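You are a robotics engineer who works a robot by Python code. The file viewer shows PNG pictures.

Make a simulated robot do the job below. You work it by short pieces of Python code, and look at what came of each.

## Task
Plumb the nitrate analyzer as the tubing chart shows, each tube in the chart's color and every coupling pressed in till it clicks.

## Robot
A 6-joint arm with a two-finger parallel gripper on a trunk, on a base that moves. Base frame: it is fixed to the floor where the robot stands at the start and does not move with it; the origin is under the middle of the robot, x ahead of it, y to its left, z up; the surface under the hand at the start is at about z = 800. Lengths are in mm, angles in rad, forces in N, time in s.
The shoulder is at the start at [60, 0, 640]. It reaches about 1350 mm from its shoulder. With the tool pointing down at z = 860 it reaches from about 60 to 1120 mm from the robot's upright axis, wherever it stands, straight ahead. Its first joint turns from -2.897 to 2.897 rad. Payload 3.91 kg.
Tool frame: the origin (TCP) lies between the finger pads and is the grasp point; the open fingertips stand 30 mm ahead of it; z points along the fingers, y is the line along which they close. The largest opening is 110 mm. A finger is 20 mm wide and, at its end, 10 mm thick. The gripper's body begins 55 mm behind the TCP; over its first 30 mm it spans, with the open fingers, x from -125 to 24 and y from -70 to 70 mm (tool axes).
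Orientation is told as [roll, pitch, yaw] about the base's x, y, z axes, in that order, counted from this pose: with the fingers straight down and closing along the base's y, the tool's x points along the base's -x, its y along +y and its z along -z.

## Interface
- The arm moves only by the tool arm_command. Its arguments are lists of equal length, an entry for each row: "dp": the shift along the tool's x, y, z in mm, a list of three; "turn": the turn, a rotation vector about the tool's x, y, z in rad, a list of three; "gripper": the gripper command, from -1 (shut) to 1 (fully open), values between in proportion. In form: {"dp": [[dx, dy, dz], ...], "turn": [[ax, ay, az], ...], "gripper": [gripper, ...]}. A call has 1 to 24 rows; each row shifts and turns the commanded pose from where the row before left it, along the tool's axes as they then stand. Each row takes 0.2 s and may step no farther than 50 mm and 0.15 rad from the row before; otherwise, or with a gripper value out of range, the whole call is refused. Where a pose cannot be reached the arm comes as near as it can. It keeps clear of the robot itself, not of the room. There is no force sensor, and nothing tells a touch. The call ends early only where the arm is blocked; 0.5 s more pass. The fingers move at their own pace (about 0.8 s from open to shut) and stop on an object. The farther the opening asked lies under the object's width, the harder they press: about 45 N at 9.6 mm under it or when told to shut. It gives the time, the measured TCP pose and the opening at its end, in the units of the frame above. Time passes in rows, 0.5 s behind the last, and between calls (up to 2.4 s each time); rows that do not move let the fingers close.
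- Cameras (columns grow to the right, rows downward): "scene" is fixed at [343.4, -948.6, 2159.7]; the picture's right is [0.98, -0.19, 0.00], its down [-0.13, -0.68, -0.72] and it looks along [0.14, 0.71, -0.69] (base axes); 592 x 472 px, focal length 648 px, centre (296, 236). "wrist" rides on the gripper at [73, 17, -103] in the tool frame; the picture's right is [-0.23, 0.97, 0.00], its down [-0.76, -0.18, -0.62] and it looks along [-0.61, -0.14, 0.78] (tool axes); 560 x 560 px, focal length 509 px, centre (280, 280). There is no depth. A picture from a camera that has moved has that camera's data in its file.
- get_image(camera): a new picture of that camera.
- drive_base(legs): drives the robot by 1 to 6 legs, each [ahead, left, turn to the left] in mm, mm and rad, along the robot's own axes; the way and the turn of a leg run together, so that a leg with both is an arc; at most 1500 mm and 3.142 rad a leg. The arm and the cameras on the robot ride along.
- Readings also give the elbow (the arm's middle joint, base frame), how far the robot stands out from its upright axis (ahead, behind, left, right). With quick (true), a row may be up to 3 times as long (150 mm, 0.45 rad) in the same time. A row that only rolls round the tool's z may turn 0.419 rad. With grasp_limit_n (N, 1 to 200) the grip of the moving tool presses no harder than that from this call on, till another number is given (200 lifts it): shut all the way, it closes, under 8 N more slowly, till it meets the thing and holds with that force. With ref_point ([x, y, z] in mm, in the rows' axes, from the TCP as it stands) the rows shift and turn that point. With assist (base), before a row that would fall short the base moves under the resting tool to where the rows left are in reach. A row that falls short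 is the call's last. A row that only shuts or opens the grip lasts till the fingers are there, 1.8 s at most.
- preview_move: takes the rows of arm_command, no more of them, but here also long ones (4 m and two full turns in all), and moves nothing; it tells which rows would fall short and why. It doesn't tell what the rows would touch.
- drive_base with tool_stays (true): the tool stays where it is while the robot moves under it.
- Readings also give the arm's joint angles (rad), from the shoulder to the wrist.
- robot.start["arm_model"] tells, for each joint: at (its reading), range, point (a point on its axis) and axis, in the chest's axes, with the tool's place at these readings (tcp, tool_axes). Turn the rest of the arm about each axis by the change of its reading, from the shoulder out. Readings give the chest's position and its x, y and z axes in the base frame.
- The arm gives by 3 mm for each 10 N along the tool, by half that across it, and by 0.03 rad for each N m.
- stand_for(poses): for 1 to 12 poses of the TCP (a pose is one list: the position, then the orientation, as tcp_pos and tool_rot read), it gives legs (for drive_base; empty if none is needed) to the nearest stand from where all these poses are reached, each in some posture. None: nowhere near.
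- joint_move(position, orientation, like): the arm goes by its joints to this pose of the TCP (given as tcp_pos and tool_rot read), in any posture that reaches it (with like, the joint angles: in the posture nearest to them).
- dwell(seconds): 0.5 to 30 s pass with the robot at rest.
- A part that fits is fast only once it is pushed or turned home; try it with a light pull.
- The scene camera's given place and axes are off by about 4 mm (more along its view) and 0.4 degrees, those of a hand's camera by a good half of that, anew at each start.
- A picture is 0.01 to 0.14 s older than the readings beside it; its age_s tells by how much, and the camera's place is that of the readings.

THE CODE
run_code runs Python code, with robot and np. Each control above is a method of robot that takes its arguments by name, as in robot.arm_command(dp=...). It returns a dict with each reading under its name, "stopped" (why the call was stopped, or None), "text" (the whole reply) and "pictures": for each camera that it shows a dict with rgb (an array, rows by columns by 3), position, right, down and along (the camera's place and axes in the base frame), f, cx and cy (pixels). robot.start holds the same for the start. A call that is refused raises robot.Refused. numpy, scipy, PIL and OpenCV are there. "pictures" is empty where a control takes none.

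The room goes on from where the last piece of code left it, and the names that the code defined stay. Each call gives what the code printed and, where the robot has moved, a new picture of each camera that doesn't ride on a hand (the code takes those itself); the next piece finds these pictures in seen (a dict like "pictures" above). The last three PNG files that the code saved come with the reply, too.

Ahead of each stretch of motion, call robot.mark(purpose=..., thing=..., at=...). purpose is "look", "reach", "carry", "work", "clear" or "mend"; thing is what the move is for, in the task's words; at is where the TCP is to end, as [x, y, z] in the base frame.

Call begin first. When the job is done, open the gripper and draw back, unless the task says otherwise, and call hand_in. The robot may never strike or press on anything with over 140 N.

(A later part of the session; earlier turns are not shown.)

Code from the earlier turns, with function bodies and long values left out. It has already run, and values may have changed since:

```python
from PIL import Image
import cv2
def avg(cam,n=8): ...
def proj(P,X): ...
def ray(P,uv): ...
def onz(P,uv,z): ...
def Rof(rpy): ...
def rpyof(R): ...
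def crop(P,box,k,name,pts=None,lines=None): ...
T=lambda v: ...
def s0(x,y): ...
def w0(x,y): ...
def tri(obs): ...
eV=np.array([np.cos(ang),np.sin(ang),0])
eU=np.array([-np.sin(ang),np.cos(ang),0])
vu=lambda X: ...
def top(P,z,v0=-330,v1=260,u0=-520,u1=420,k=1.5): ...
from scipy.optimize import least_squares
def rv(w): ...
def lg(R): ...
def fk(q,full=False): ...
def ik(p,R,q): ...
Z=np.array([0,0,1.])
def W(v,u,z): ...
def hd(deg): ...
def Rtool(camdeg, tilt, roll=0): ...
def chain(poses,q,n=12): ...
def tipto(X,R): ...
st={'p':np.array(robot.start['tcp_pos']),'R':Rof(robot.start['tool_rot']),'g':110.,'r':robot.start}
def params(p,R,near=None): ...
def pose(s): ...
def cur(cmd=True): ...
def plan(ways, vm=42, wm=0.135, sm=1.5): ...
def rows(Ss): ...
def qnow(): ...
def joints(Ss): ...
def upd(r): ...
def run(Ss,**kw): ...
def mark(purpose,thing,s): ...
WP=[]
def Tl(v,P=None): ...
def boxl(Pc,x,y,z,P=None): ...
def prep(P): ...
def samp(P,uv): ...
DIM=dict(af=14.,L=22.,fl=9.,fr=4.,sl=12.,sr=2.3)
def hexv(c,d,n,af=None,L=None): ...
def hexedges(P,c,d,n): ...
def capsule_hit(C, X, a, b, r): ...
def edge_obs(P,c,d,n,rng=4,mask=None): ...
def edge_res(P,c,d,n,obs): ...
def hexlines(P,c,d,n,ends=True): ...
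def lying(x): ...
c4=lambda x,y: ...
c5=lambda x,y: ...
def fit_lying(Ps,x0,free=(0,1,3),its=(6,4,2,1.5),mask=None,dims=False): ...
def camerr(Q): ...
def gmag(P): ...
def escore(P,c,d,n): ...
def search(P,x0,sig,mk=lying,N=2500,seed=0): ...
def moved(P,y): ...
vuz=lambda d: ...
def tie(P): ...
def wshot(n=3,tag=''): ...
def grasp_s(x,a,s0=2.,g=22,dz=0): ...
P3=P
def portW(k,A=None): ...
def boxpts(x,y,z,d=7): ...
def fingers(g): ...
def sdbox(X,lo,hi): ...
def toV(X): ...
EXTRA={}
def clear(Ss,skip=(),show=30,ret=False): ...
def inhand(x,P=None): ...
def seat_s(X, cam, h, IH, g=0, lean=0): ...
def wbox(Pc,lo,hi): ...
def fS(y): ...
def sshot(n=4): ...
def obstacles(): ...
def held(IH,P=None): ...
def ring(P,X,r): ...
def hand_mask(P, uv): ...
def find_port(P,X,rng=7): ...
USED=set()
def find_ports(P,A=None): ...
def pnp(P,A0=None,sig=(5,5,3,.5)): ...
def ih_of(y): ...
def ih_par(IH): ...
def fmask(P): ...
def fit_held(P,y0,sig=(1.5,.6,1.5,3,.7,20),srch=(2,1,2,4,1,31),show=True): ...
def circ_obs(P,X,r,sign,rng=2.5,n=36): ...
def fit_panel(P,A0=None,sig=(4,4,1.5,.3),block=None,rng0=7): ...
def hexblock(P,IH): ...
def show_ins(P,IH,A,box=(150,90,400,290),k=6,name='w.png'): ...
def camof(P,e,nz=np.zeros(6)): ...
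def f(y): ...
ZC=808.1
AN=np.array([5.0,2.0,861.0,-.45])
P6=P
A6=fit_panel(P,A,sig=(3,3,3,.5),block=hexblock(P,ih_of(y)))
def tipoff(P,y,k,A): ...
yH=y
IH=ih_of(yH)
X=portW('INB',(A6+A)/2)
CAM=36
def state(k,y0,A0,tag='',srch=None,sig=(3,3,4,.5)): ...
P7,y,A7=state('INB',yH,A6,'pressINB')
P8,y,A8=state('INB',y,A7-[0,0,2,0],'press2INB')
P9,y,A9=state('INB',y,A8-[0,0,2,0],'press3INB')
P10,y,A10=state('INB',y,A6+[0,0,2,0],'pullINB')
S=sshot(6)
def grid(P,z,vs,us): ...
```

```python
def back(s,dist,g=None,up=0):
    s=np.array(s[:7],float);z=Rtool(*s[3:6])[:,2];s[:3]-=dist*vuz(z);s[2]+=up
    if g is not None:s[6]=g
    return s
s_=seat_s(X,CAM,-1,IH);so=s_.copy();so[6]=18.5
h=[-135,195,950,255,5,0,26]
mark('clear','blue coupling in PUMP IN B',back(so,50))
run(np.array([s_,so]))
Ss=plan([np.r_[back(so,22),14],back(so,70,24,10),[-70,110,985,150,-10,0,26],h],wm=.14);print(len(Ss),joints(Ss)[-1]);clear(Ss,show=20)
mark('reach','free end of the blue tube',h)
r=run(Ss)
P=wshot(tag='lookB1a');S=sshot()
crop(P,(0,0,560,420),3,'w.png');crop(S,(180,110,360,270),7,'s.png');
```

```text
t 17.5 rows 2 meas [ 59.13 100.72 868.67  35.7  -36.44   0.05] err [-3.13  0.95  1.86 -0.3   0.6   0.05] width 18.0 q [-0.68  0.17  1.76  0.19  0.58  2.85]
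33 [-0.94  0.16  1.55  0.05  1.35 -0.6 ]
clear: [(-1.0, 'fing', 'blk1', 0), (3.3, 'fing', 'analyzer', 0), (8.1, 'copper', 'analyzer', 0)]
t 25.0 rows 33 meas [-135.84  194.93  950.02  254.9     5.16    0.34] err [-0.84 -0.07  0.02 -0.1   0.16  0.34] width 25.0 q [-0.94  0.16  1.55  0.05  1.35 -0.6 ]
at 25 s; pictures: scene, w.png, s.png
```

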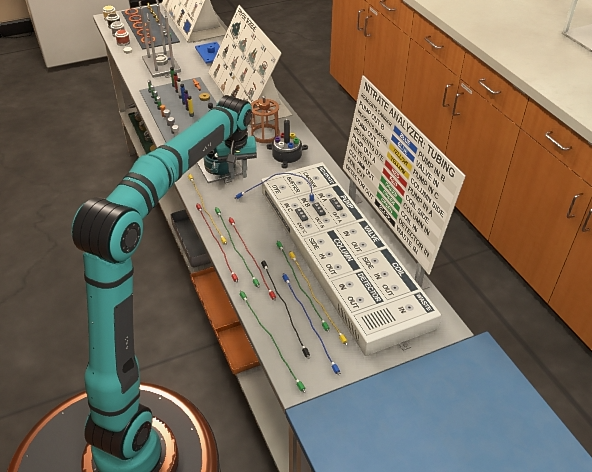

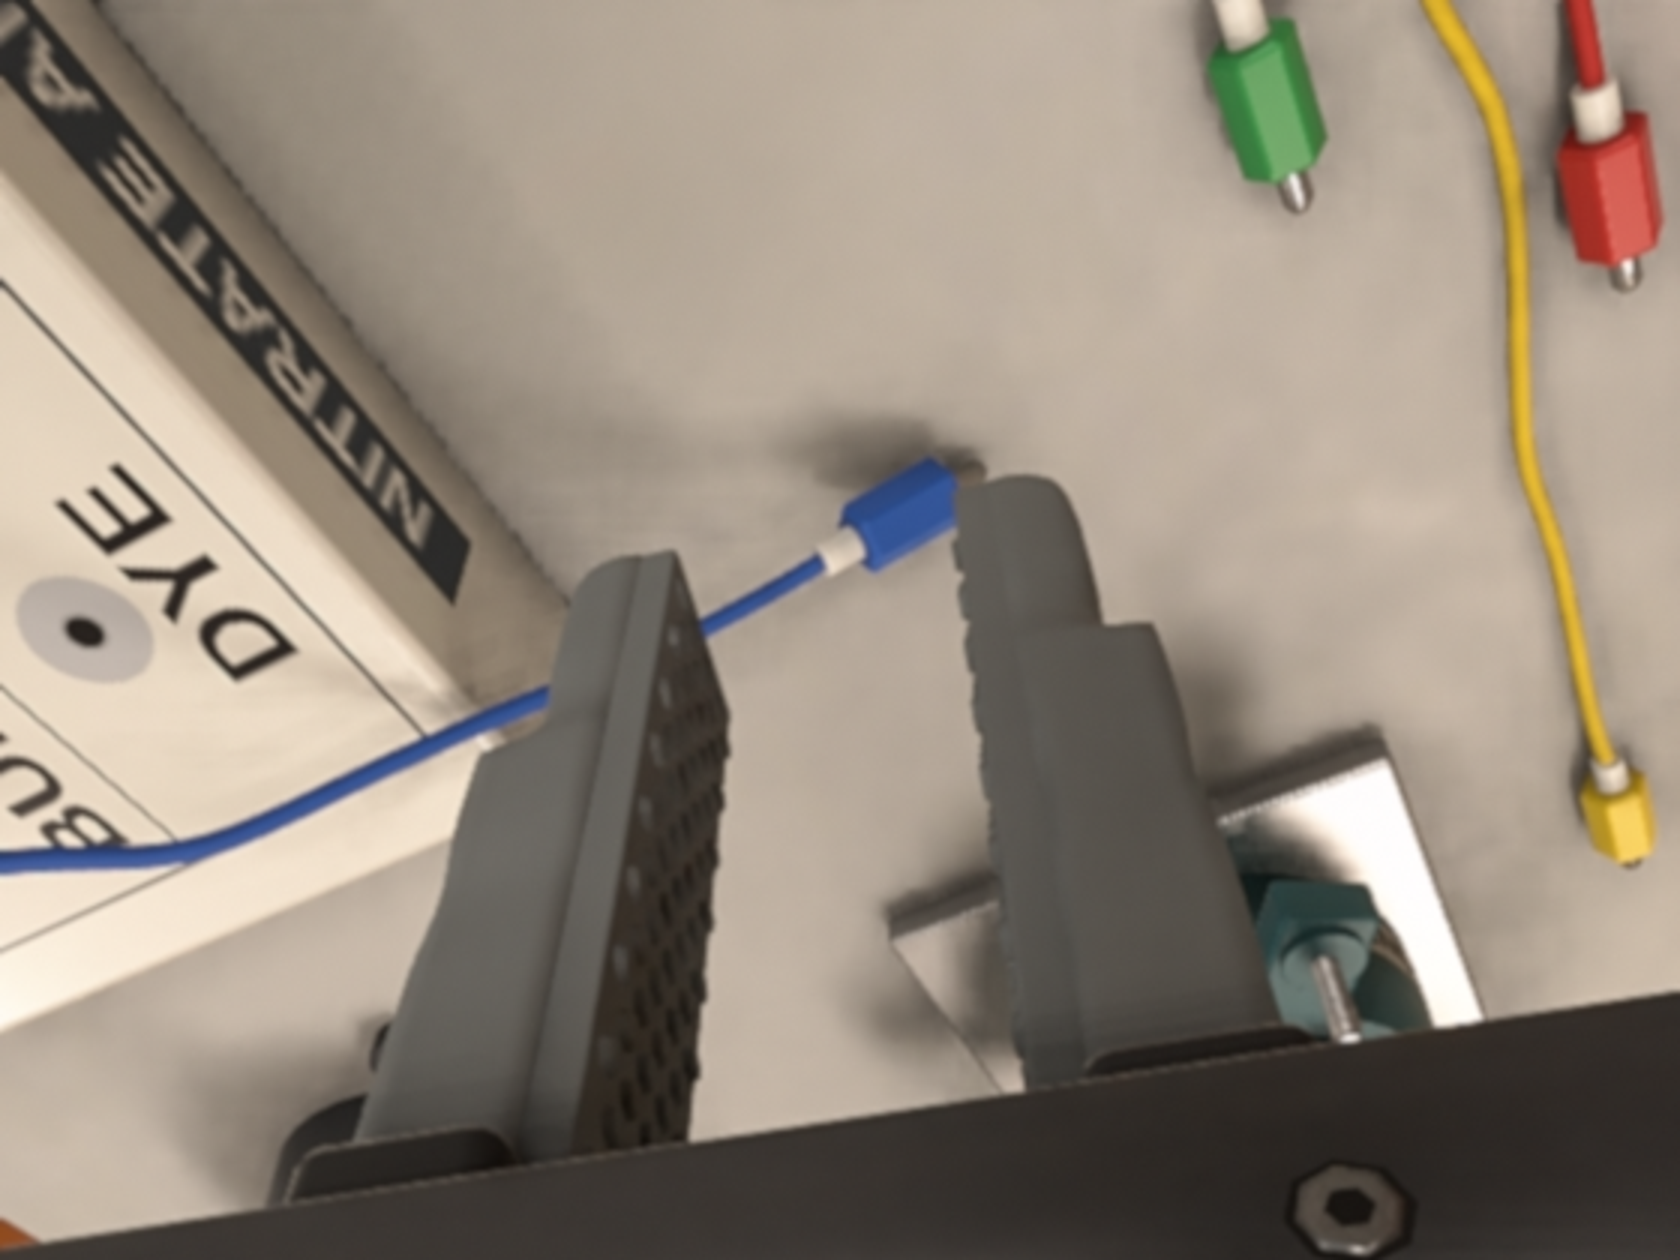

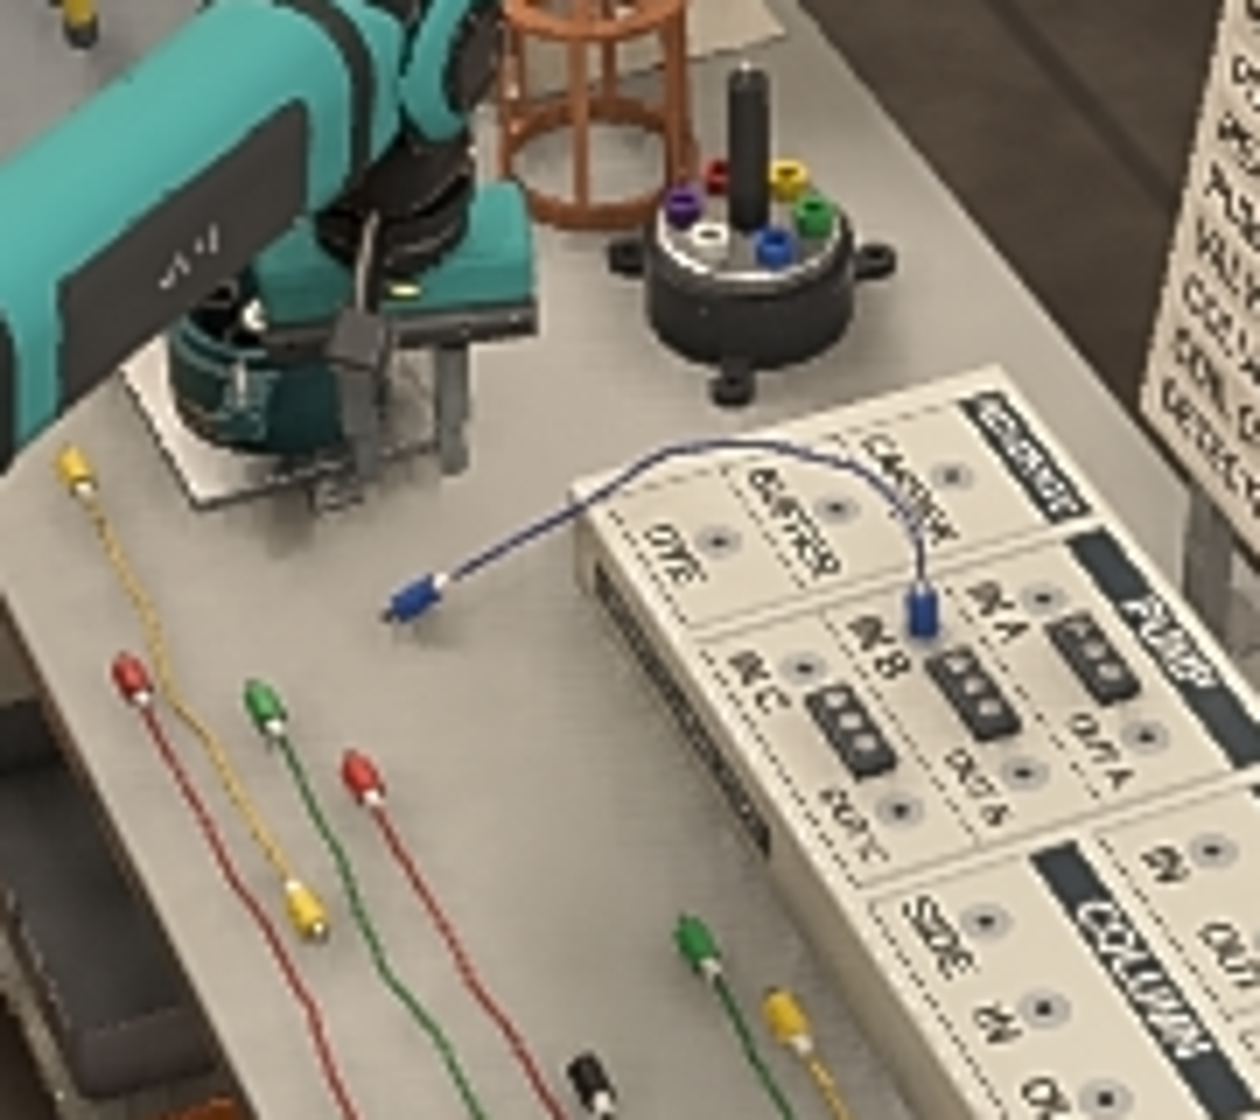

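```python
def cp_(box,k): return lambda x,y:np.array([box[0]+(x+.5)/k-.5,box[1]+(y+.5)/k-.5])
cw_=cp_((0,0),3);cs_=cp_((180,110),7);P11=P;S11=S
for nm,a,b in[('ferr end',(824,563),(449,577)),('hex',(905,512),(415,599)),('tip',(984,468),(384,620)),('kink',(195,852),(668,452)),('G1a',(1268,103),(265,703)),('R1a',(1610,190),(130,676)),('Y1a',(1618,818),(72,468))]:
    Xx,e=tri([(P,cw_(*a)),(S,cs_(*b))]);print(nm,vu(Xx),round(Xx[2],1),e)
def fitfree(P,x0,sig=(3,3,3,5,5,31),tipz=None,prior=(3,3,3,8,8,100),mask=None):
    x0=np.array(x0,float);x,sc=search(P,x0,sig,N=2500)
    hm=mask or (lambda X,uv:hand_mask(P,uv))
    for rng in(2.5,2,1.5):
        ob=edge_obs(P,*lying(x),rng=rng,mask=hm)
        def f(v):
            c,d,n=lying(v);ex=[] if tipz is None else [((c+d*(DIM['L']/2+8))[2]-2-tipz)/.3]
            return np.r_[edge_res(P,c,d,n,ob)/.5,(v-x0)/np.array(prior),ex]
        s=least_squares(f,x,loss='soft_l1');x=s.x
    print('free',x,'rms',np.sqrt(np.mean(s.fun[:len(ob)]**2))*.5,len(ob),'score',round(sc,2));return x
```

```text
ferr end [-97.95 263.26] 824.5 [array([ 0.7, -0.3]), array([ 0.1, -0.1])]
hex [-114.12  266.62] 814.2 [array([ 0.4, -0.1]), array([ 0.1, -0. ])]
tip [-129.15  271.31] 803.1 [array([-1. ,  0.1]), array([-0.2, -0. ])]
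kink [ -6.63 219.39] 898.9 [array([-0.1,  0.2]), array([-0.,  0.])]
G1a [-200.2   228.02] 812.2 [array([0.8, 0.1]), array([0.1, 0. ])]
R1a [-248.8   271.88] 809.9 [array([2. , 0.9]), array([0.3, 0.2])]
Y1a [-226.42  433.14] 805.4 [array([0.6, 1. ]), array([0.1, 0.2])]
at 25 s; pictures: none, as the robot has not moved
```

```python
x=fitfree(P11,[-114.1,266.6,814.2,166,33.6,0],sig=(2,2,1,4,3,31),prior=(2,2,1,4,2,100))
crop(P11,(240,120,380,230),8,'w1.png',lines=hexlines(P11,*lying(x)))
def grasp2(x,theta,s0=1.,n0=-2.5,g=24,cam=None,near=None):
    c,d,n=lying(list(x[:5])+[0]);a=90-x[4]-theta
    t=c+s0*d+n0*n;zmin=801.6+0.4+9.3*abs(np.sin(np.radians(a)))
    if t[2]<zmin:t=t+n*(zmin-t[2])/n[2]
    cam=x[3]+180 if cam is None else cam
    near=st['cam'] if near is None else near
    cam=near+(cam-near+180)%360-180
    return np.array([*vu(t),t[2],cam,a,0,g])
g=grasp2(x,43,near=300);h=back(g,32);print(g,h)
Ss=plan([[-118,255,905,330,10,0,24],h]);print(joints(Ss)[-1]);clear(np.vstack([Ss,g]))
xB1a=x
```

```text
free [-112.86  266.71  814.24  173.05   20.93  -15.21] rms 0.3071670651575358 38 score 3.81
[-112.9   266.72  811.55  353.05   26.07    0.     24.  ] [-98.94 265.01 840.29 353.05  26.07   0.    24.  ]
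[-0.9   0.47  1.36  0.32  1.64 -2.38]
clear: [(5.8, 'fing', 'table', 15), (21.7, 'palm', 'analyzer', 15), (26.0, 'cam', 'analyzer', 15)]
at 25 s; pictures: w1.png
```

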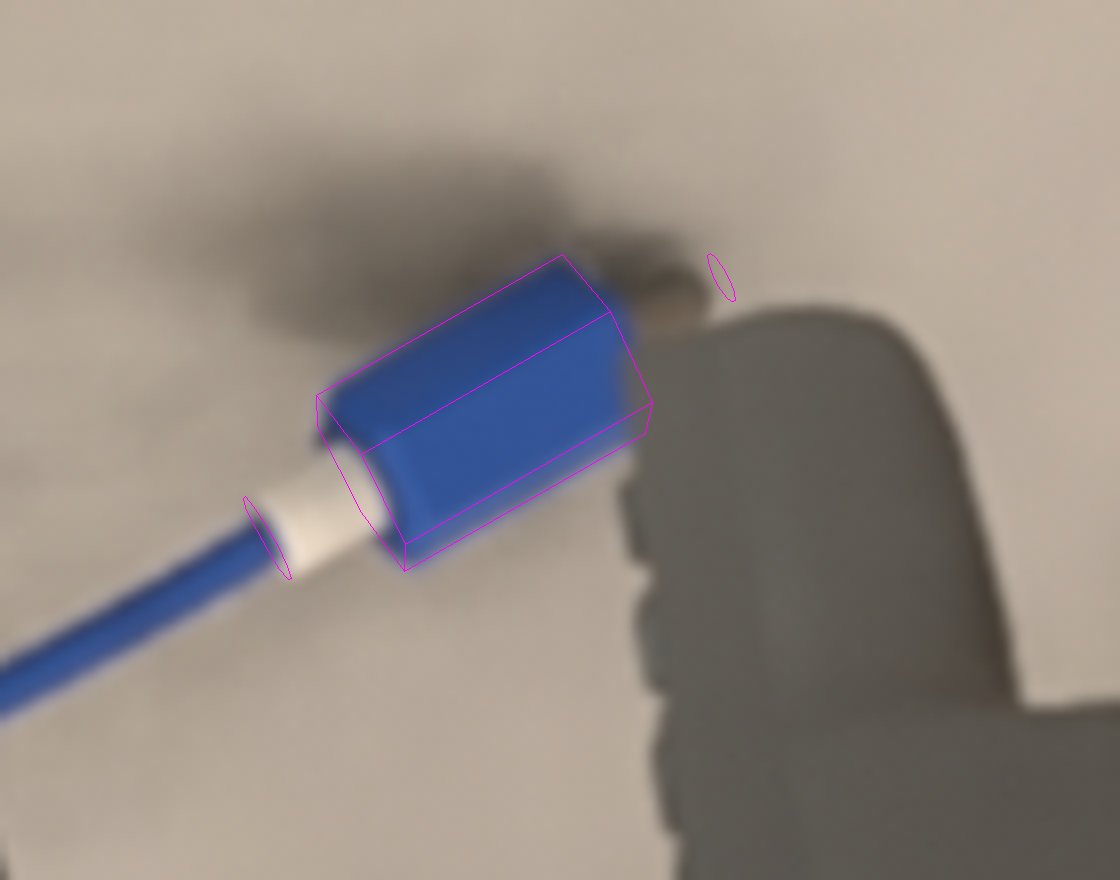

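```python
x=np.array([-113.6,266.7,814.2,166,33.6,0])
g=grasp2(x,43,near=300,g=26);h=back(g,28);print(g,h)
Ss=plan([[-118,255,895,330,10,0,26],h]);clear(np.vstack([Ss,g]))
mark('reach','free coupling of the blue tube',g)
r=run(Ss)
P=wshot(tag='hovB1a')
x2=fitfree(P,x,sig=(3,3,2,3,3,31),prior=(3,3,1.5,4,4,100))
a=crop(P,(170,50,370,250),4,'w.png',lines=hexlines(P,*lying(x2)));b=crop(P,(170,50,370,250),4,'w.png');Image.fromarray(np.hstack([a,b])).save('w.png')
```

```text
[-113.07  266.57  811.56  346.     13.4     0.     26.  ] [-106.77  265.    838.8   346.     13.4     0.     26.  ]
clear: [(7.8, 'fing', 'table', 14)]
t 28.1 rows 14 meas [-106.66  265.05  839.81  345.83   13.35    0.39] err [ 0.11  0.05  1.01 -0.17 -0.05  0.39] width 25.0 q [-0.94  0.38  1.46  0.2   1.43 -2.22]
free [-114.05  268.92  812.03  166.33   31.95  -21.75] rms 0.3238359098912978 77 score 4.2
at 28 s; pictures: scene, w.png
```

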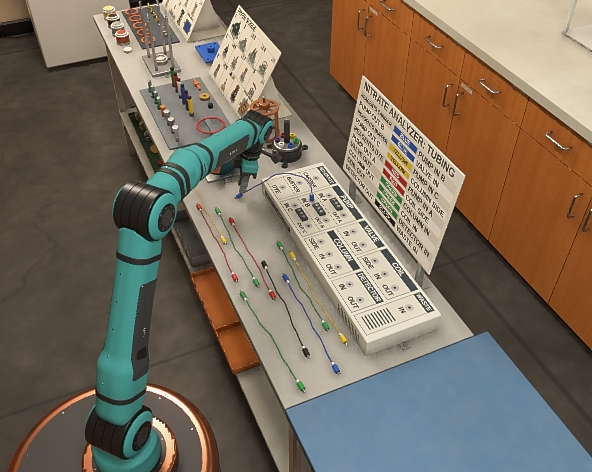

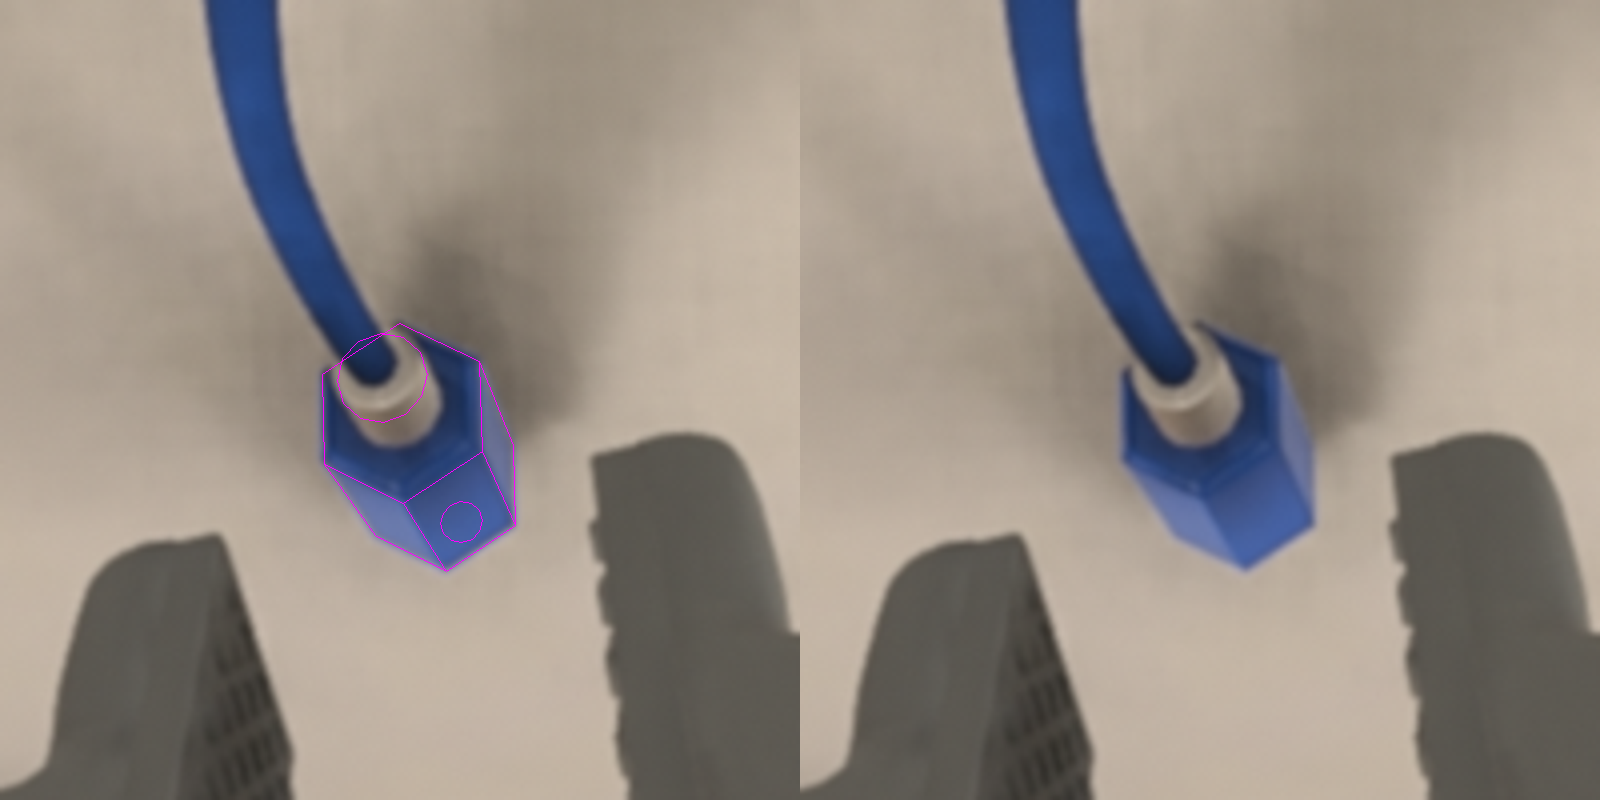

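```python
def alongray(P,x,z):
    c=W(*x[:3]);c=P['position']+(c-P['position'])*(z-P['position'][2])/(c[2]-P['position'][2]);return np.r_[vu(c),z,x[3:]]
x=alongray(P,x2,812.7)
g=grasp2(x,43,g=24);print(g)
def do_grasp(g,x,pre=None,v=14):
    gc=g.copy();gc[6]=0
    Ss=plan(([] if pre is None else pre)+[np.r_[g,v]],sm=1.2)
    run(np.vstack([Ss,gc,gc]));y0=ih_par(inhand(x));print('expected',y0);return y0
y0=do_grasp(g,x)
def heldcheck(y0,tag='',srch=(2.5,1,2.5,0,0,31),name='w1.png'):
    P=wshot(tag=tag);y0=np.array(y0,float);y0[1]=-.45;y0[4]=0
    y=fit_held(P,y0,sig=(1.5,.6,1.5,4,.7,60),srch=srch)
    c=proj(P,held(ih_of(y),P)[0]).astype(int);box=(c[0]-55,c[1]-55,c[0]+55,c[1]+55)
    a=crop(P,box,6,name,lines=hexlines(P,*held(ih_of(y),P)));b=crop(P,box,6,name);Image.fromarray(np.hstack([a,b])).save(name);return P,y
P,y=heldcheck(y0)
h=seat_s(portW('CARRIER'),295,30,ih_of(y));print(h)
Ss=plan([np.r_[back(cur(),0,0,30),22],[-60,265,905,335,0,0,0],[50,240,935,310,-30,0,0],h]);print(len(Ss),joints(Ss)[::4]);clear(np.vstack([Ss,seat_s(portW('CARRIER'),295,-1.5,ih_of(y))]))
```

```text
[-113.1   268.6   810.05  346.33   15.05    0.     24.  ]
t 29.9 rows 6 meas [-113.54  268.73  811.05  346.32   15.18    0.  ] err [-0.44  0.14  1.   -0.    0.13  0.  ] width 12.1 q [-0.94  0.4   1.49  0.22  1.41 -2.24]
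expected [ -1.15   0.    27.56  43.     0.   -21.75]
held [ -3.12  -0.96  30.14  44.85  -0.08 -26.23] rms 0.32755233188046196 37 score 2.9044189362414072
[122.54 193.76 903.7  295.   -44.85   0.     0.  ]
14 [[-0.94  0.4   1.49  0.22  1.41 -2.23]
 [-0.96  0.38  1.34 -0.01  1.42 -1.96]
 [-0.98  0.46  1.21 -0.4   1.47 -1.57]
 [-0.95  0.64  1.04 -0.73  1.67 -1.31]]
clear: [(-3.6, 'copper', 'distr', 14), (4.1, 'fing', 'analyzer', 14), (12.2, 'fing', 'table', 0), (15.0, 'brk', 'distr', 14), (16.6, 'wrist', 'distr', 14)]
at 30 s; pictures: scene, w1.png
```

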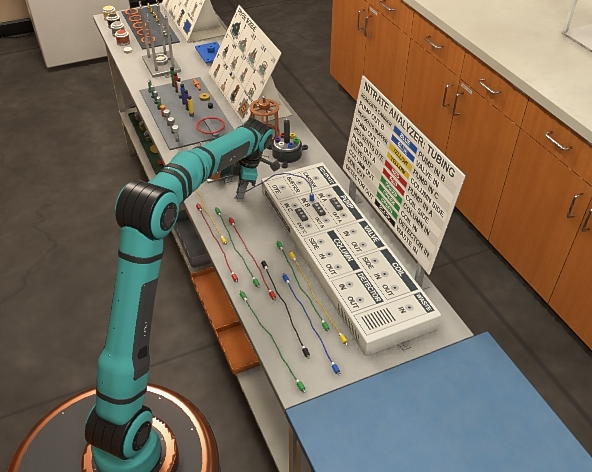

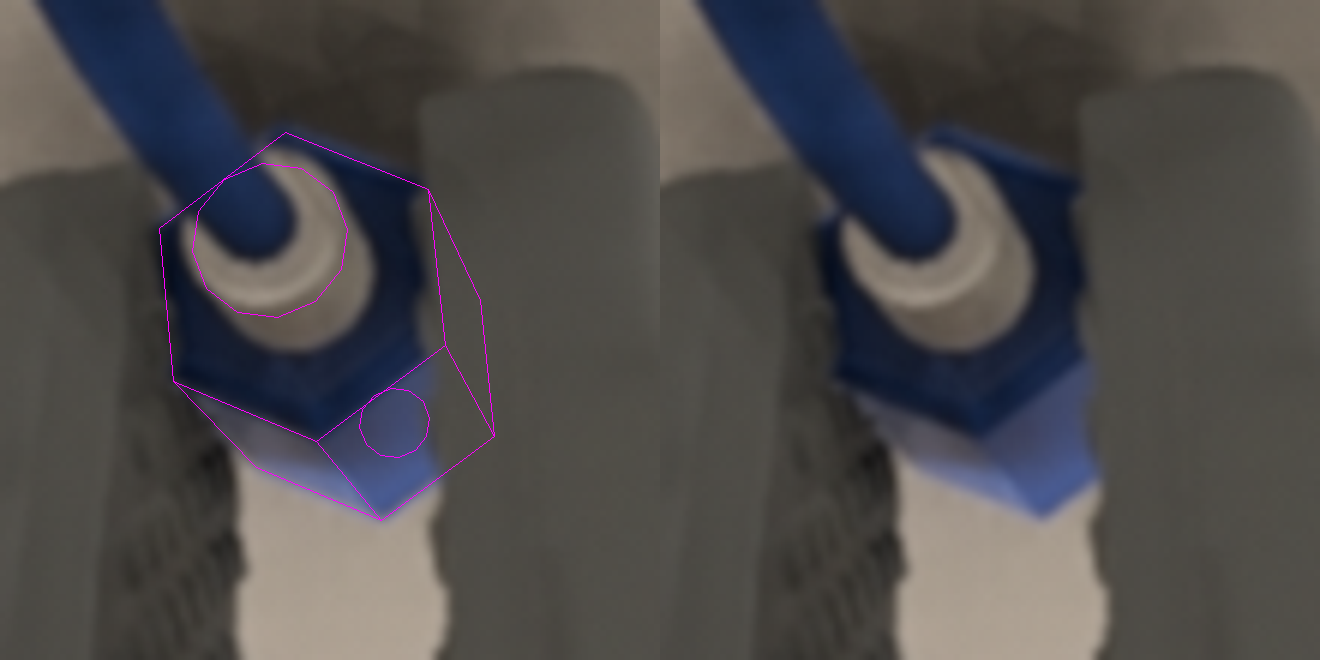

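```python
for nm,q,z in[('foot',(733,388),808),('footL',(625,258),808),('footR',(878,260),808),('base front',(750,367),801),('base L',(645,290),815),('base R',(855,290),815),('top c',(748,232),845),('top c',(748,232),855),('post',(748,70),930),('post',(748,70),920)]:
    print(nm,vu(onz(S11,cs_(*q),z)))
def ferr_pts(P,c,d,n):
    # outline of the ferrule: (axial position, angle) samples
    b=np.cross(d,n);C=P['position'];out=[];s1=-DIM['L']/2;s2=s1-DIM['fl']
    for a in np.radians(np.arange(0,360,15)):
        e=np.cos(a)*b+np.sin(a)*n;face=e@(C-(c+d*s1+e*DIM['fr']))/np.linalg.norm(C-c)
        if d@(C-c)<0:
            if face>.02: out.append((s1,a))
            if face<-.02: out.append((s2,a))
    return out
def ferr_xyz(c,d,n,sa,fr=None):
    sa=np.array(sa);b=np.cross(d,n);s=np.where(sa[:,0]<-DIM['L']/2-1,-DIM['L']/2-DIM['fl'],-DIM['L']/2)
    return c+s[:,None]*d+DIM['fr']*(np.cos(sa[:,1])[:,None]*b+np.sin(sa[:,1])[:,None]*n)
def ferr_obs(P,c,d,n,rng=3):
    sa=ferr_pts(P,c,d,n);out=[]
    if not sa: return out
    uv=proj(P,ferr_xyz(c,d,n,sa));ss=np.arange(-rng,rng+.01,.25)
    for (s,a),q in zip(sa,uv):
        nn=q-proj(P,c+d*s);nn/=np.linalg.norm(nn);pr=samp(P,q+ss[:,None]*nn);wv=pr.min(1);g=-np.gradient(wv)*4;k=np.argmax(g)
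        inn=pr[max(k-7,0)];o=pr[min(k+7,len(ss)-1)]
        if k in(0,len(ss)-1) or g[k]<7 or np.ptp(inn)>.3*inn.max() or inn.min()<1.5*o.min(): continue
        wg=np.clip(g-.6*g[k],0,None)*(np.abs(ss-ss[k])<1.6);out.append(((s,a),q+nn*(wg@ss/wg.sum()),nn))
    return out
def ferr_res(P,c,d,n,fo):
    if not fo: return np.zeros(0)
    return ((proj(P,ferr_xyz(c,d,n,[o[0] for o in fo]))-np.array([o[1] for o in fo]))*np.array([o[2] for o in fo])).sum(1)
# calibrate on pictures with a good hexagon fit
Ph=[Q for Q in WP if Q['tag']=='hovB1a'][0]
sets=[(Ph,lying(x2)),(P6,held(ih_of(yH),P6)),(P3,lying(fit_lying([P3],[-110.6,-60,808,272.4],free=(0,1,2,3),its=(3,2,1.5))[0]))]
DIM.update(fl=9.,fr=3.6)
for it in range(2):
    fos=[ferr_obs(Q,*ps_,rng=4) for Q,ps_ in sets]
    def f(v):
        DIM['fl'],DIM['fr']=v;return np.concatenate([ferr_res(Q,*ps_,fo) for (Q,ps_),fo in zip(sets,fos)])
    s=least_squares(f,[9,3.6],loss='soft_l1',f_scale=.5);f(s.x);print(s.x,[len(o) for o in fos],s.fun)
```

```text
foot [ 85.51 360.59]
footL [ 78.64 481.29]
footR [194.41 427.97]
base front [103.51 381.21]
base L [ 73.8 443.2]
base R [169.16 400.82]
top c [123.56 428.76]
top c [117.97 415.81]
post [129.69 441.34]
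post [135.72 455.29]
[10.53  3.34] [14, 17, 17] [-0.09  0.64  1.25  1.56  1.6   1.69  1.46  1.35  1.01  0.19 -0.26 -0.45 -0.14 -0.44  0.6   0.45  0.11  0.16  0.12  0.25  0.29  0.14  0.19  0.03
  0.17 -0.04 -0.42 -0.97 -1.03  1.07  0.8  -0.45 -0.52 -0.71 -0.68 -0.26 -0.26 -0.13  0.11 -0.11 -0.3  -0.15 -0.25 -0.64 -0.49 -0.61  0.46 -0.27]
[10.26  3.34] [13, 15, 17] [-0.1   0.67  1.25  1.55  1.61  1.69  1.46  1.35  1.    0.18 -0.25 -0.3  -0.48  0.44  0.39  0.18  0.12  0.24  0.28  0.15  0.18  0.01  0.18 -0.04
 -0.41 -1.2   0.79  0.62 -0.57 -0.61 -0.7  -0.68 -0.26 -0.26 -0.13  0.1  -0.12 -0.31 -0.14 -0.24 -0.63 -0.61 -0.97  0.2  -0.29]
at 30 s; pictures: none, as the robot has not moved
```

```python
DIM.update(fl=10.,fr=3.45)
def obstacles():
    a,b,z=AN[:3]
    o={'table':([-284,-1200,700],[255,1500,801.4]),'analyzer':([a-45,b-444,800],[a+168,b+260,z]),'chart':([205,-335,800],[300,190,1280]),'distr':([68,372,800],[172,476,868]),'post':([106,410,800],[136,440,945]),'housing':([-180,375,800],[-40,520,885])}
    for i in range(3):o['blk%d'%i]=([a+58*i-10,b+23,z],[a+58*i+10,b+77,z+8])
    o.update(EXTRA);return o
def fit_held(P,y0,sig=(1.5,.6,1.5,3,.7,20),srch=(2,1,2,0,0,31),show=True,yp=None,sax=.7):
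    # yp: prior pose (its place along the axis is trusted)
    y0=np.array(y0,float);mk=lambda y:held(ih_of(y),P);yp=y0 if yp is None else np.array(yp,float);d0=ih_of(yp)[1]
    y,sc=search(P,y0,srch,mk=mk,N=1500) if srch is not None else (y0.copy(),0)
    for rng in(3,2.5,2,1.5):
        ob=edge_obs(P,*mk(y),rng=rng,mask=fmask(P));fo=ferr_obs(P,*mk(y),rng=rng+1)
        s=least_squares(lambda v:np.r_[edge_res(P,*mk(v),ob)/.6,ferr_res(P,*mk(v),fo)/.5,(v[:3]-yp[:3])@d0/sax*1.0,(v[:3]-yp[:3])@d0/sax,(v[:3]-yp[:3])@d0/sax,(v-np.r_[y0[0],-.45,y0[2:4],0,y0[5]])/np.array(sig)*2],y,loss='soft_l1');y=s.x
    if show: print('held',y,'rms',round(np.sqrt(np.mean(s.fun[:-9]**2))*.55,2),len(ob),len(fo))
    return y
y=fit_held(P,y0,sig=(1.5,.6,1.5,4,.7,60));yH=y;yP=y0
CAM=305
h=seat_s(portW('CARRIER'),CAM,26,ih_of(y));print(h)
Ss=plan([np.r_[back(cur(),0,0,30),22],[-60,265,905,335,0,0,0],[55,235,930,315,-30,0,0],h]);clear(np.vstack([Ss,seat_s(portW('CARRIER'),CAM,-1.5,ih_of(y))]))
mark('carry','blue tube coupling to REAGENTS CARRIER',h)
r=run(Ss)
def lookport(k,y0,yp,A0=None,srch=(1.5,.5,1.5,0,0,6)):
    P=wshot(tag='hov'+k);y=fit_held(P,y0,srch=srch,yp=yp);A=fit_panel(P,A0,sig=(4,4,1.5,.3),block=hexblock(P,ih_of(y)))
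    print('tip, shoulder',*tipoff(P,y,k,A));show_ins(P,ih_of(y),A,box=(0,0,560,420),k=2,name='w.png')
    c=proj(P,held(ih_of(y),P)[0]).astype(int);box=(c[0]-55,c[1]-55,c[0]+55,c[1]+55)
    show_ins(P,ih_of(y),A,box=box,k=6,name='w1.png');a=np.array(Image.open('w1.png'));b=crop(P,box,6,'w1.png');Image.fromarray(np.hstack([a,b])).save('w1.png')
    return P,y,A
P,y,A=lookport('CARRIER',yH,yP)
```

```text
held [ -1.23  -0.56  27.3   44.68  -0.09 -25.6 ] rms 0.41 38 17
[123.65 193.48 896.34 305.   -44.68   0.     0.  ]
clear: [(0.8, 'fing', 'analyzer', 13), (12.2, 'fing', 'table', 0), (19.9, 'copper', 'analyzer', 13), (25.0, 'copper', 'distr', 13)]
t 33.1 rows 13 meas [120.68 192.68 897.75 304.83 -44.63   0.16] err [-2.96 -0.8   1.41 -0.17  0.05  0.16] width 12.0 q [-0.95  0.58  1.14 -0.78  1.53 -1.38]
held [ -1.43  -0.56  27.47  45.22   0.19 -26.4 ] rms 0.49 39 16
panel [  6.56   2.4  859.73  -0.33] holes ['BUFFER'] rings {'CARRIER': (6, 11.13), 'BUFFER': (36, 11.07), 'INA': (17, 11.07)}
tip, shoulder [-1.36 -0.51 17.01] [-1.28 -0.57 27.  ]
at 33 s; pictures: scene, w.png, w1.png
```

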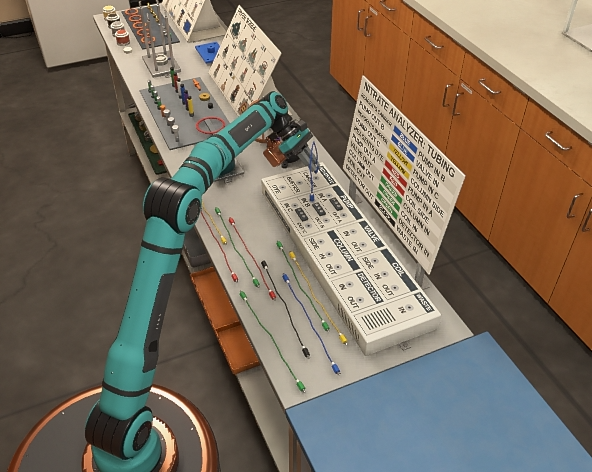

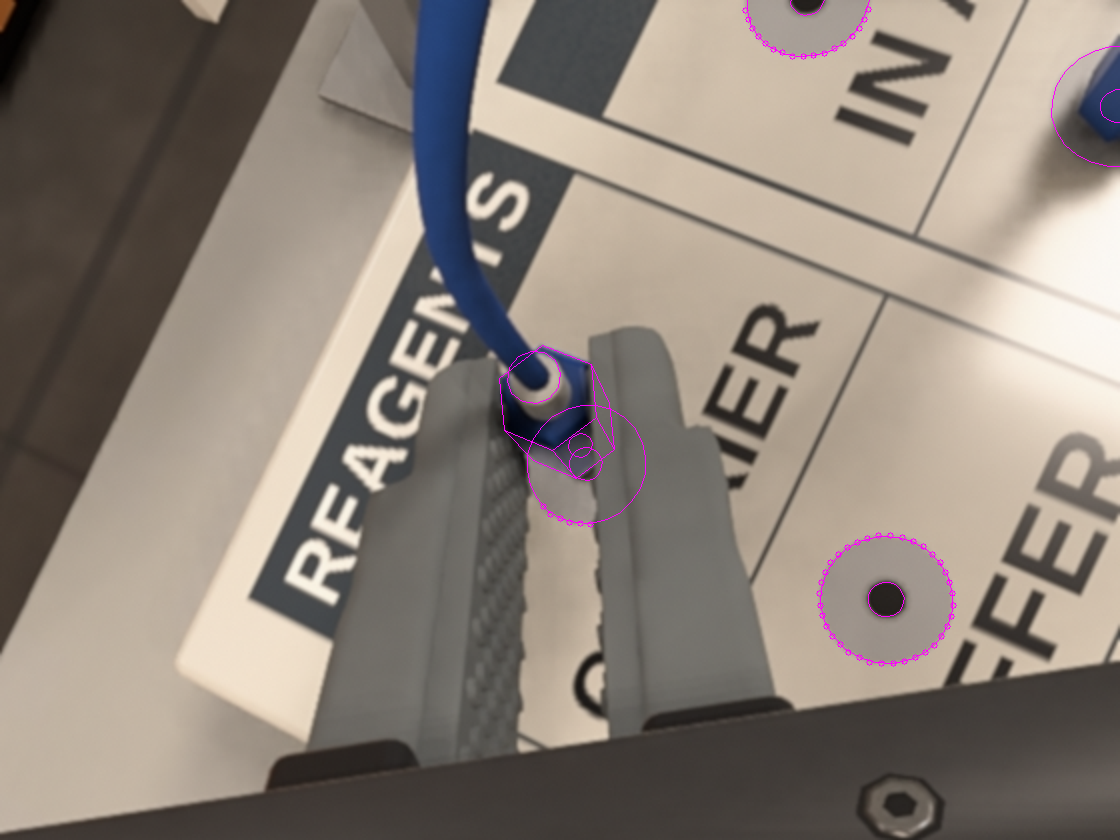

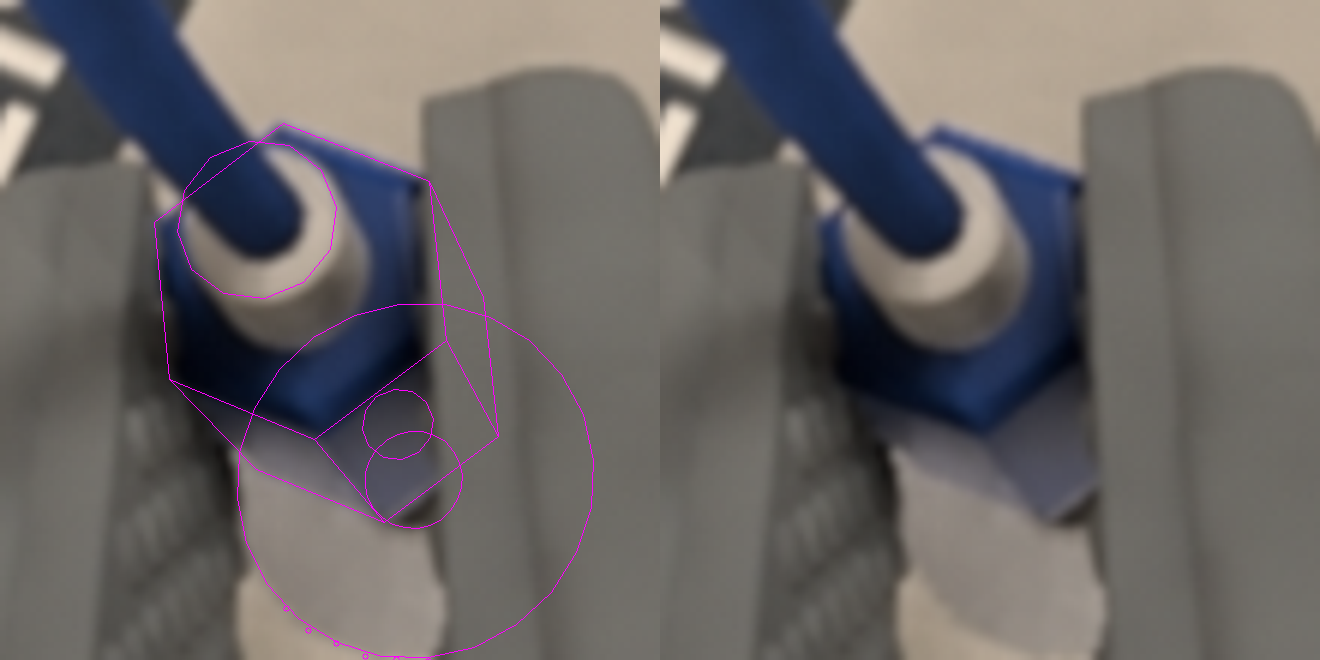

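```python
def zsh(P,y,k,A): return tipoff(P,y,k,A)[1][2]
def press(k,name,cam,y,A,over=10,pull=True):
    IH=ih_of(y);X=portW(k,A)
    mark('work','press %s home'%name,seat_s(X,cam,-1,IH))
    run(plan([np.r_[seat_s(X,cam,14,IH),12],np.r_[seat_s(X,cam,6,IH),6],np.r_[seat_s(X,cam,-over,IH),6]],sm=1.2))
    z1=cur(False)[2]-seat_s(X,cam,0,IH)[2]
    P1=wshot(tag='press'+k);y1=fit_held(P1,y,srch=None,yp=y);A1=fit_panel(P1,A-[0,0,over-1,0],sig=(3,3,4,.5),block=hexblock(P1,ih_of(y1)))
    print('PRESSED shoulder by reading %.1f'%z1,'by picture',*tipoff(P1,y1,k,A1),'give %.1f'%(A[2]-A1[2]))
    res=dict(k=k,cam=cam,y=y,A=A,X=X,IH=IH,P1=P1,y1=y1,A1=A1,z1=z1,seat=(A[2]-A1[2])-over)
    show_ins(P1,ih_of(y1),A1,box=(0,0,560,420),k=2,name='w.png')
    if pull and abs(res['seat']+.7)<2.6 and z1<3.5: tug(res,name)
    return res
def tug(res,name,amt=2.8):
    k,cam,X,IH=res['k'],res['cam'],res['X'],res['IH'];hh=res['seat']+amt
    mark('work','light pull on %s'%name,seat_s(X,cam,hh,IH))
    run(plan([np.r_[seat_s(X,cam,hh,IH),7]],sm=1))
    z2=cur(False)[2]-seat_s(X,cam,0,IH)[2]
    P2=wshot(tag='pull'+k);A2=fit_panel(P2,res['A']+[0,0,amt,0],sig=(3,3,4,.5),block=hexblock(P2,IH))
    print('PULLED by %.1f: hand rose by reading %.1f, by picture %.1f'%(amt,z2-res['z1'],hh-(A2[2]-res['A'][2])-res['seat']))
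    crop(P2,(0,0,560,420),2,'w1.png');res['P2']=P2
res=press('CARRIER','blue coupling in REAGENTS CARRIER',CAM,y,A)
```

```text
t 34.6 rows 7 meas [122.27 193.98 871.32 304.9  -45.9    0.56] err [-2.61 -0.15 11.96 -0.1  -0.68  0.56] width 12.0 q [-0.95  0.6   1.18 -0.8   1.5  -1.33]
held [ -1.6   -0.61  27.54  45.8    0.08 -28.04] rms 0.38 39 16
panel [  6.68   2.52 851.21  -0.34] holes ['BUFFER'] rings {'BUFFER': (36, 10.99)}
PRESSED shoulder by reading 2.0 by picture [ -0.25   0.15 -11.65] [-0.18  0.08 -1.65] give 8.5
t 35.4 rows 3 meas [123.09 192.69 871.36 304.64 -45.21  -0.08] err [-1.78 -1.44  0.68 -0.36  0.01 -0.08] width 12.0 q [-0.95  0.6   1.17 -0.79  1.51 -1.35]
panel [  6.62   2.28 861.57  -0.34] holes ['BUFFER'] rings {'BUFFER': (36, 10.99)}
PULLED by 2.8: hand rose by reading 0.0, by picture 1.0
at 35 s; pictures: scene, w.png, w1.png
```

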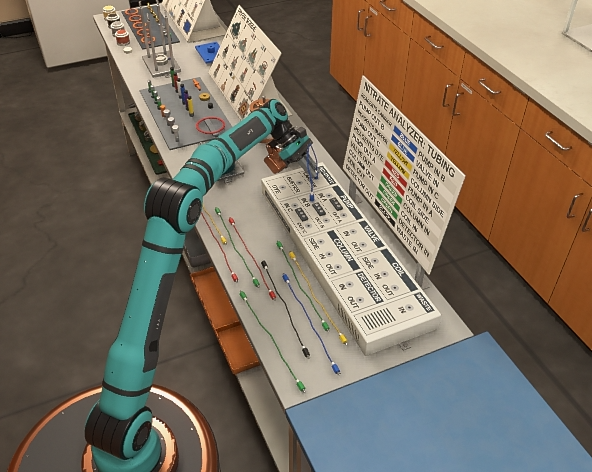

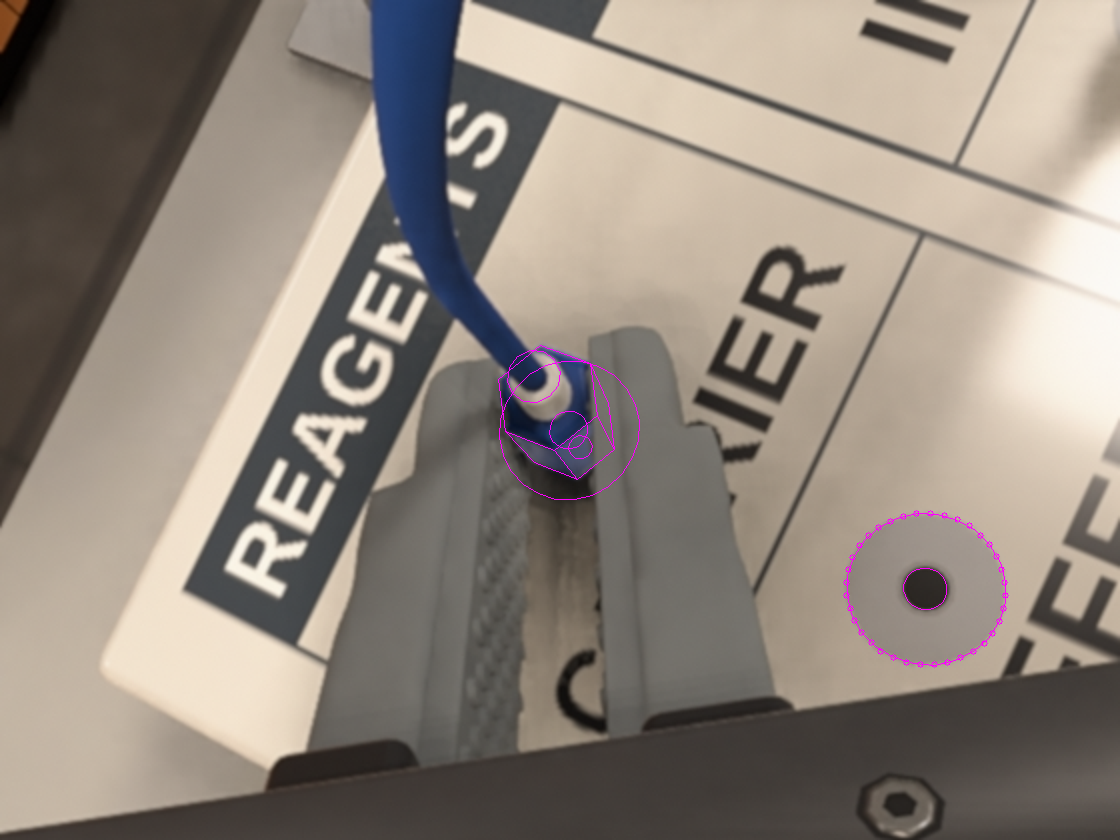

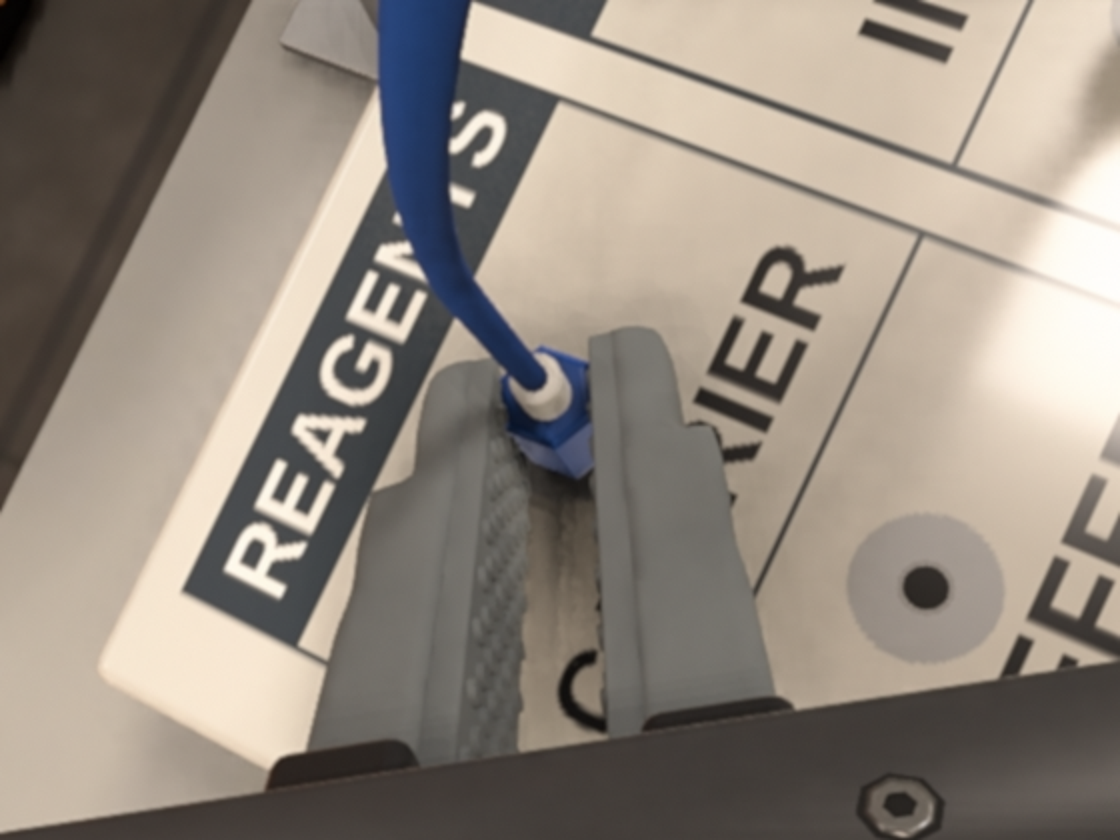

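```python
def relmove(Pa,Pb,A,Xc):
    # how far the hand really moved against the panel between two pictures, at the point Xc
    ga,gb=[cv2.cvtColor(Q['rgb'],cv2.COLOR_RGB2GRAY) for Q in(Pa,Pb)]
    uu,vv=np.meshgrid(np.arange(560.),np.arange(560.));uv=np.stack([uu,vv],-1);Xw=onz(Pa,uv,A[2]);V=toV(Xw.reshape(-1,3)).reshape(560,560,3)
    im=Pa['rgb'].astype(float);sat=(im.max(-1)-im.min(-1))/(im.max(-1)+1)
    m=(~hand_mask(Pa,uv))&(V[...,0]>A[0]-42)&(V[...,0]<A[0]+164)&(V[...,1]>A[1]-440)&(V[...,1]<A[1]+256)&~((sat>.4)&(im.max(-1)>60))&(np.linalg.norm(Xw-Xc,axis=-1)>16)
    m=cv2.erode(m.astype(np.uint8),np.ones((21,21),np.uint8))
    p0=cv2.goodFeaturesToTrack(ga,200,.02,6,mask=m)
    if p0 is None or len(p0)<8: return np.full(3,np.nan)
    p1,ok,_=cv2.calcOpticalFlowPyrLK(ga,gb,p0,None,winSize=(17,17),maxLevel=3);ok=ok.ravel()>0;a=p0[ok,0].astype(float);b=p1[ok,0].astype(float);X=onz(Pa,a,A[2])
    s=least_squares(lambda y:np.r_[(proj(Pa,Xc+(X-Xc-y[:3])@rv(np.radians(y[3:])))-b).ravel()/.3,y[3:]/1.5],np.zeros(6),loss='cauchy')
    return vuz(s.x[:3])
print('rise under pull',relmove(res['P1'],res['P2'],res['A1'],portW('CARRIER',res['A1'])))
print('INB',relmove(P9,P10,A9,portW('INB',A9)),relmove(P8,P9,A8,portW('INB',A8)),relmove(P7,P8,A7,portW('INB',A7)))
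def release(res,name,g=19):
    so=cur();so[6]=g;USED.add(res['k']);mark('clear',name,back(so,50));run(np.array([so]));return so
def hover_lying(x,a,g=22,near=None):
    s=grasp2(list(x[:4])+[0,0],90-a,s0=1.5,n0=-5,g=g,near=near);s[2]-=.6;h=s.copy();h[2]+=25;h[:2]+=5*np.array([np.cos(np.radians(s[3])),np.sin(np.radians(s[3]))]);return s,h
xR2b=[-179.1,-161.3,ZC,269.3,0,0]
g,h=hover_lying(xR2b,55,near=90);print(g,h)
so=release(res,'blue coupling in REAGENTS CARRIER')
Ss=plan([np.r_[back(so,22),14],back(so,65,22,15),[-90,200,975,255,-15,0,22],[-170,-60,930,130,30,0,22],np.r_[h[:2]+[0,10],865,h[3:]],np.r_[h,20]],wm=.145);print(len(Ss),joints(Ss)[-1]);clear(np.vstack([Ss,g]),show=25)
```

```text
rise under pull [0.05 0.01 0.03]
INB [-0.02 -0.19 -0.02] [-0.14  0.06 -1.14] [ 0.03  0.02 -2.21]
[-179.12 -162.8   809.02   89.3    55.      0.     22.  ] [-179.06 -157.8   834.02   89.3    55.      0.     22.  ]
t 36.2 rows 1 meas [125.06 193.98 869.96 305.14 -44.92   0.24] err [ 0.18 -0.15 -0.72  0.14  0.3   0.24] width 18.7 q [-0.94  0.59  1.18 -0.78  1.5  -1.35]
35 [-0.8   0.08  2.07 -0.75  1.64  2.36]
clear: [(-0.6, 'fing', 'table', 35), (5.6, 'fing', 'analyzer', 0), (8.8, 'cam', 'table', 35), (23.6, 'copper', 'distr', 0), (24.3, 'copper', 'analyzer', 0)]
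at 36 s; pictures: scene
```

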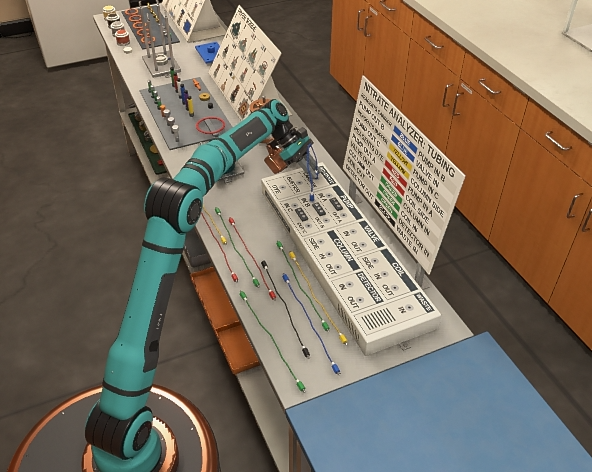

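```python
Pr=wshot(tag='relCARRIER')
print('motion at release',relmove(res['P2'],Pr,res['A']+[0,0,1.5,0],portW('CARRIER',res['A']+[0,0,1.5,0])))
Ph=[Q for Q in WP if Q['tag']=='hovCARRIER'][0]
def dense(Pa,Pb,A,guess,Xc):
    # warp Pb by a guessed shift, then measure the rest
    uu,vv=np.meshgrid(np.arange(560.),np.arange(560.));X=onz(Pa,np.stack([uu,vv],-1),A[2]);Q=dict(Pb)
    for k in('position','right','down','along'):Q[k]=Pb[k]
    m=proj(Q,X+guess[0]*eV+guess[1]*eU+guess[2]*Z).astype(np.float32);Wb=dict(Pb);Wb['rgb']=cv2.remap(Pb['rgb'],m[...,0],m[...,1],cv2.INTER_LINEAR,borderMode=cv2.BORDER_REPLICATE)
    return relmove(Pa,Wb,A,Xc)
print('hover->released, rest beyond the command',dense(Ph,Pr,res['A'],[0,0,0],res['X']))
a=crop(res['P2'],(200,150,360,280),5,'w.png');b=crop(Pr,(200,150,360,280),5,'w.png');Image.fromarray(np.hstack([a,b])).save('w.png')
```

```text
motion at release [ 2.   -0.73 -1.02]
hover->released, rest beyond the command [ 2.09 -0.76 -2.  ]
at 36 s; pictures: w.png
```

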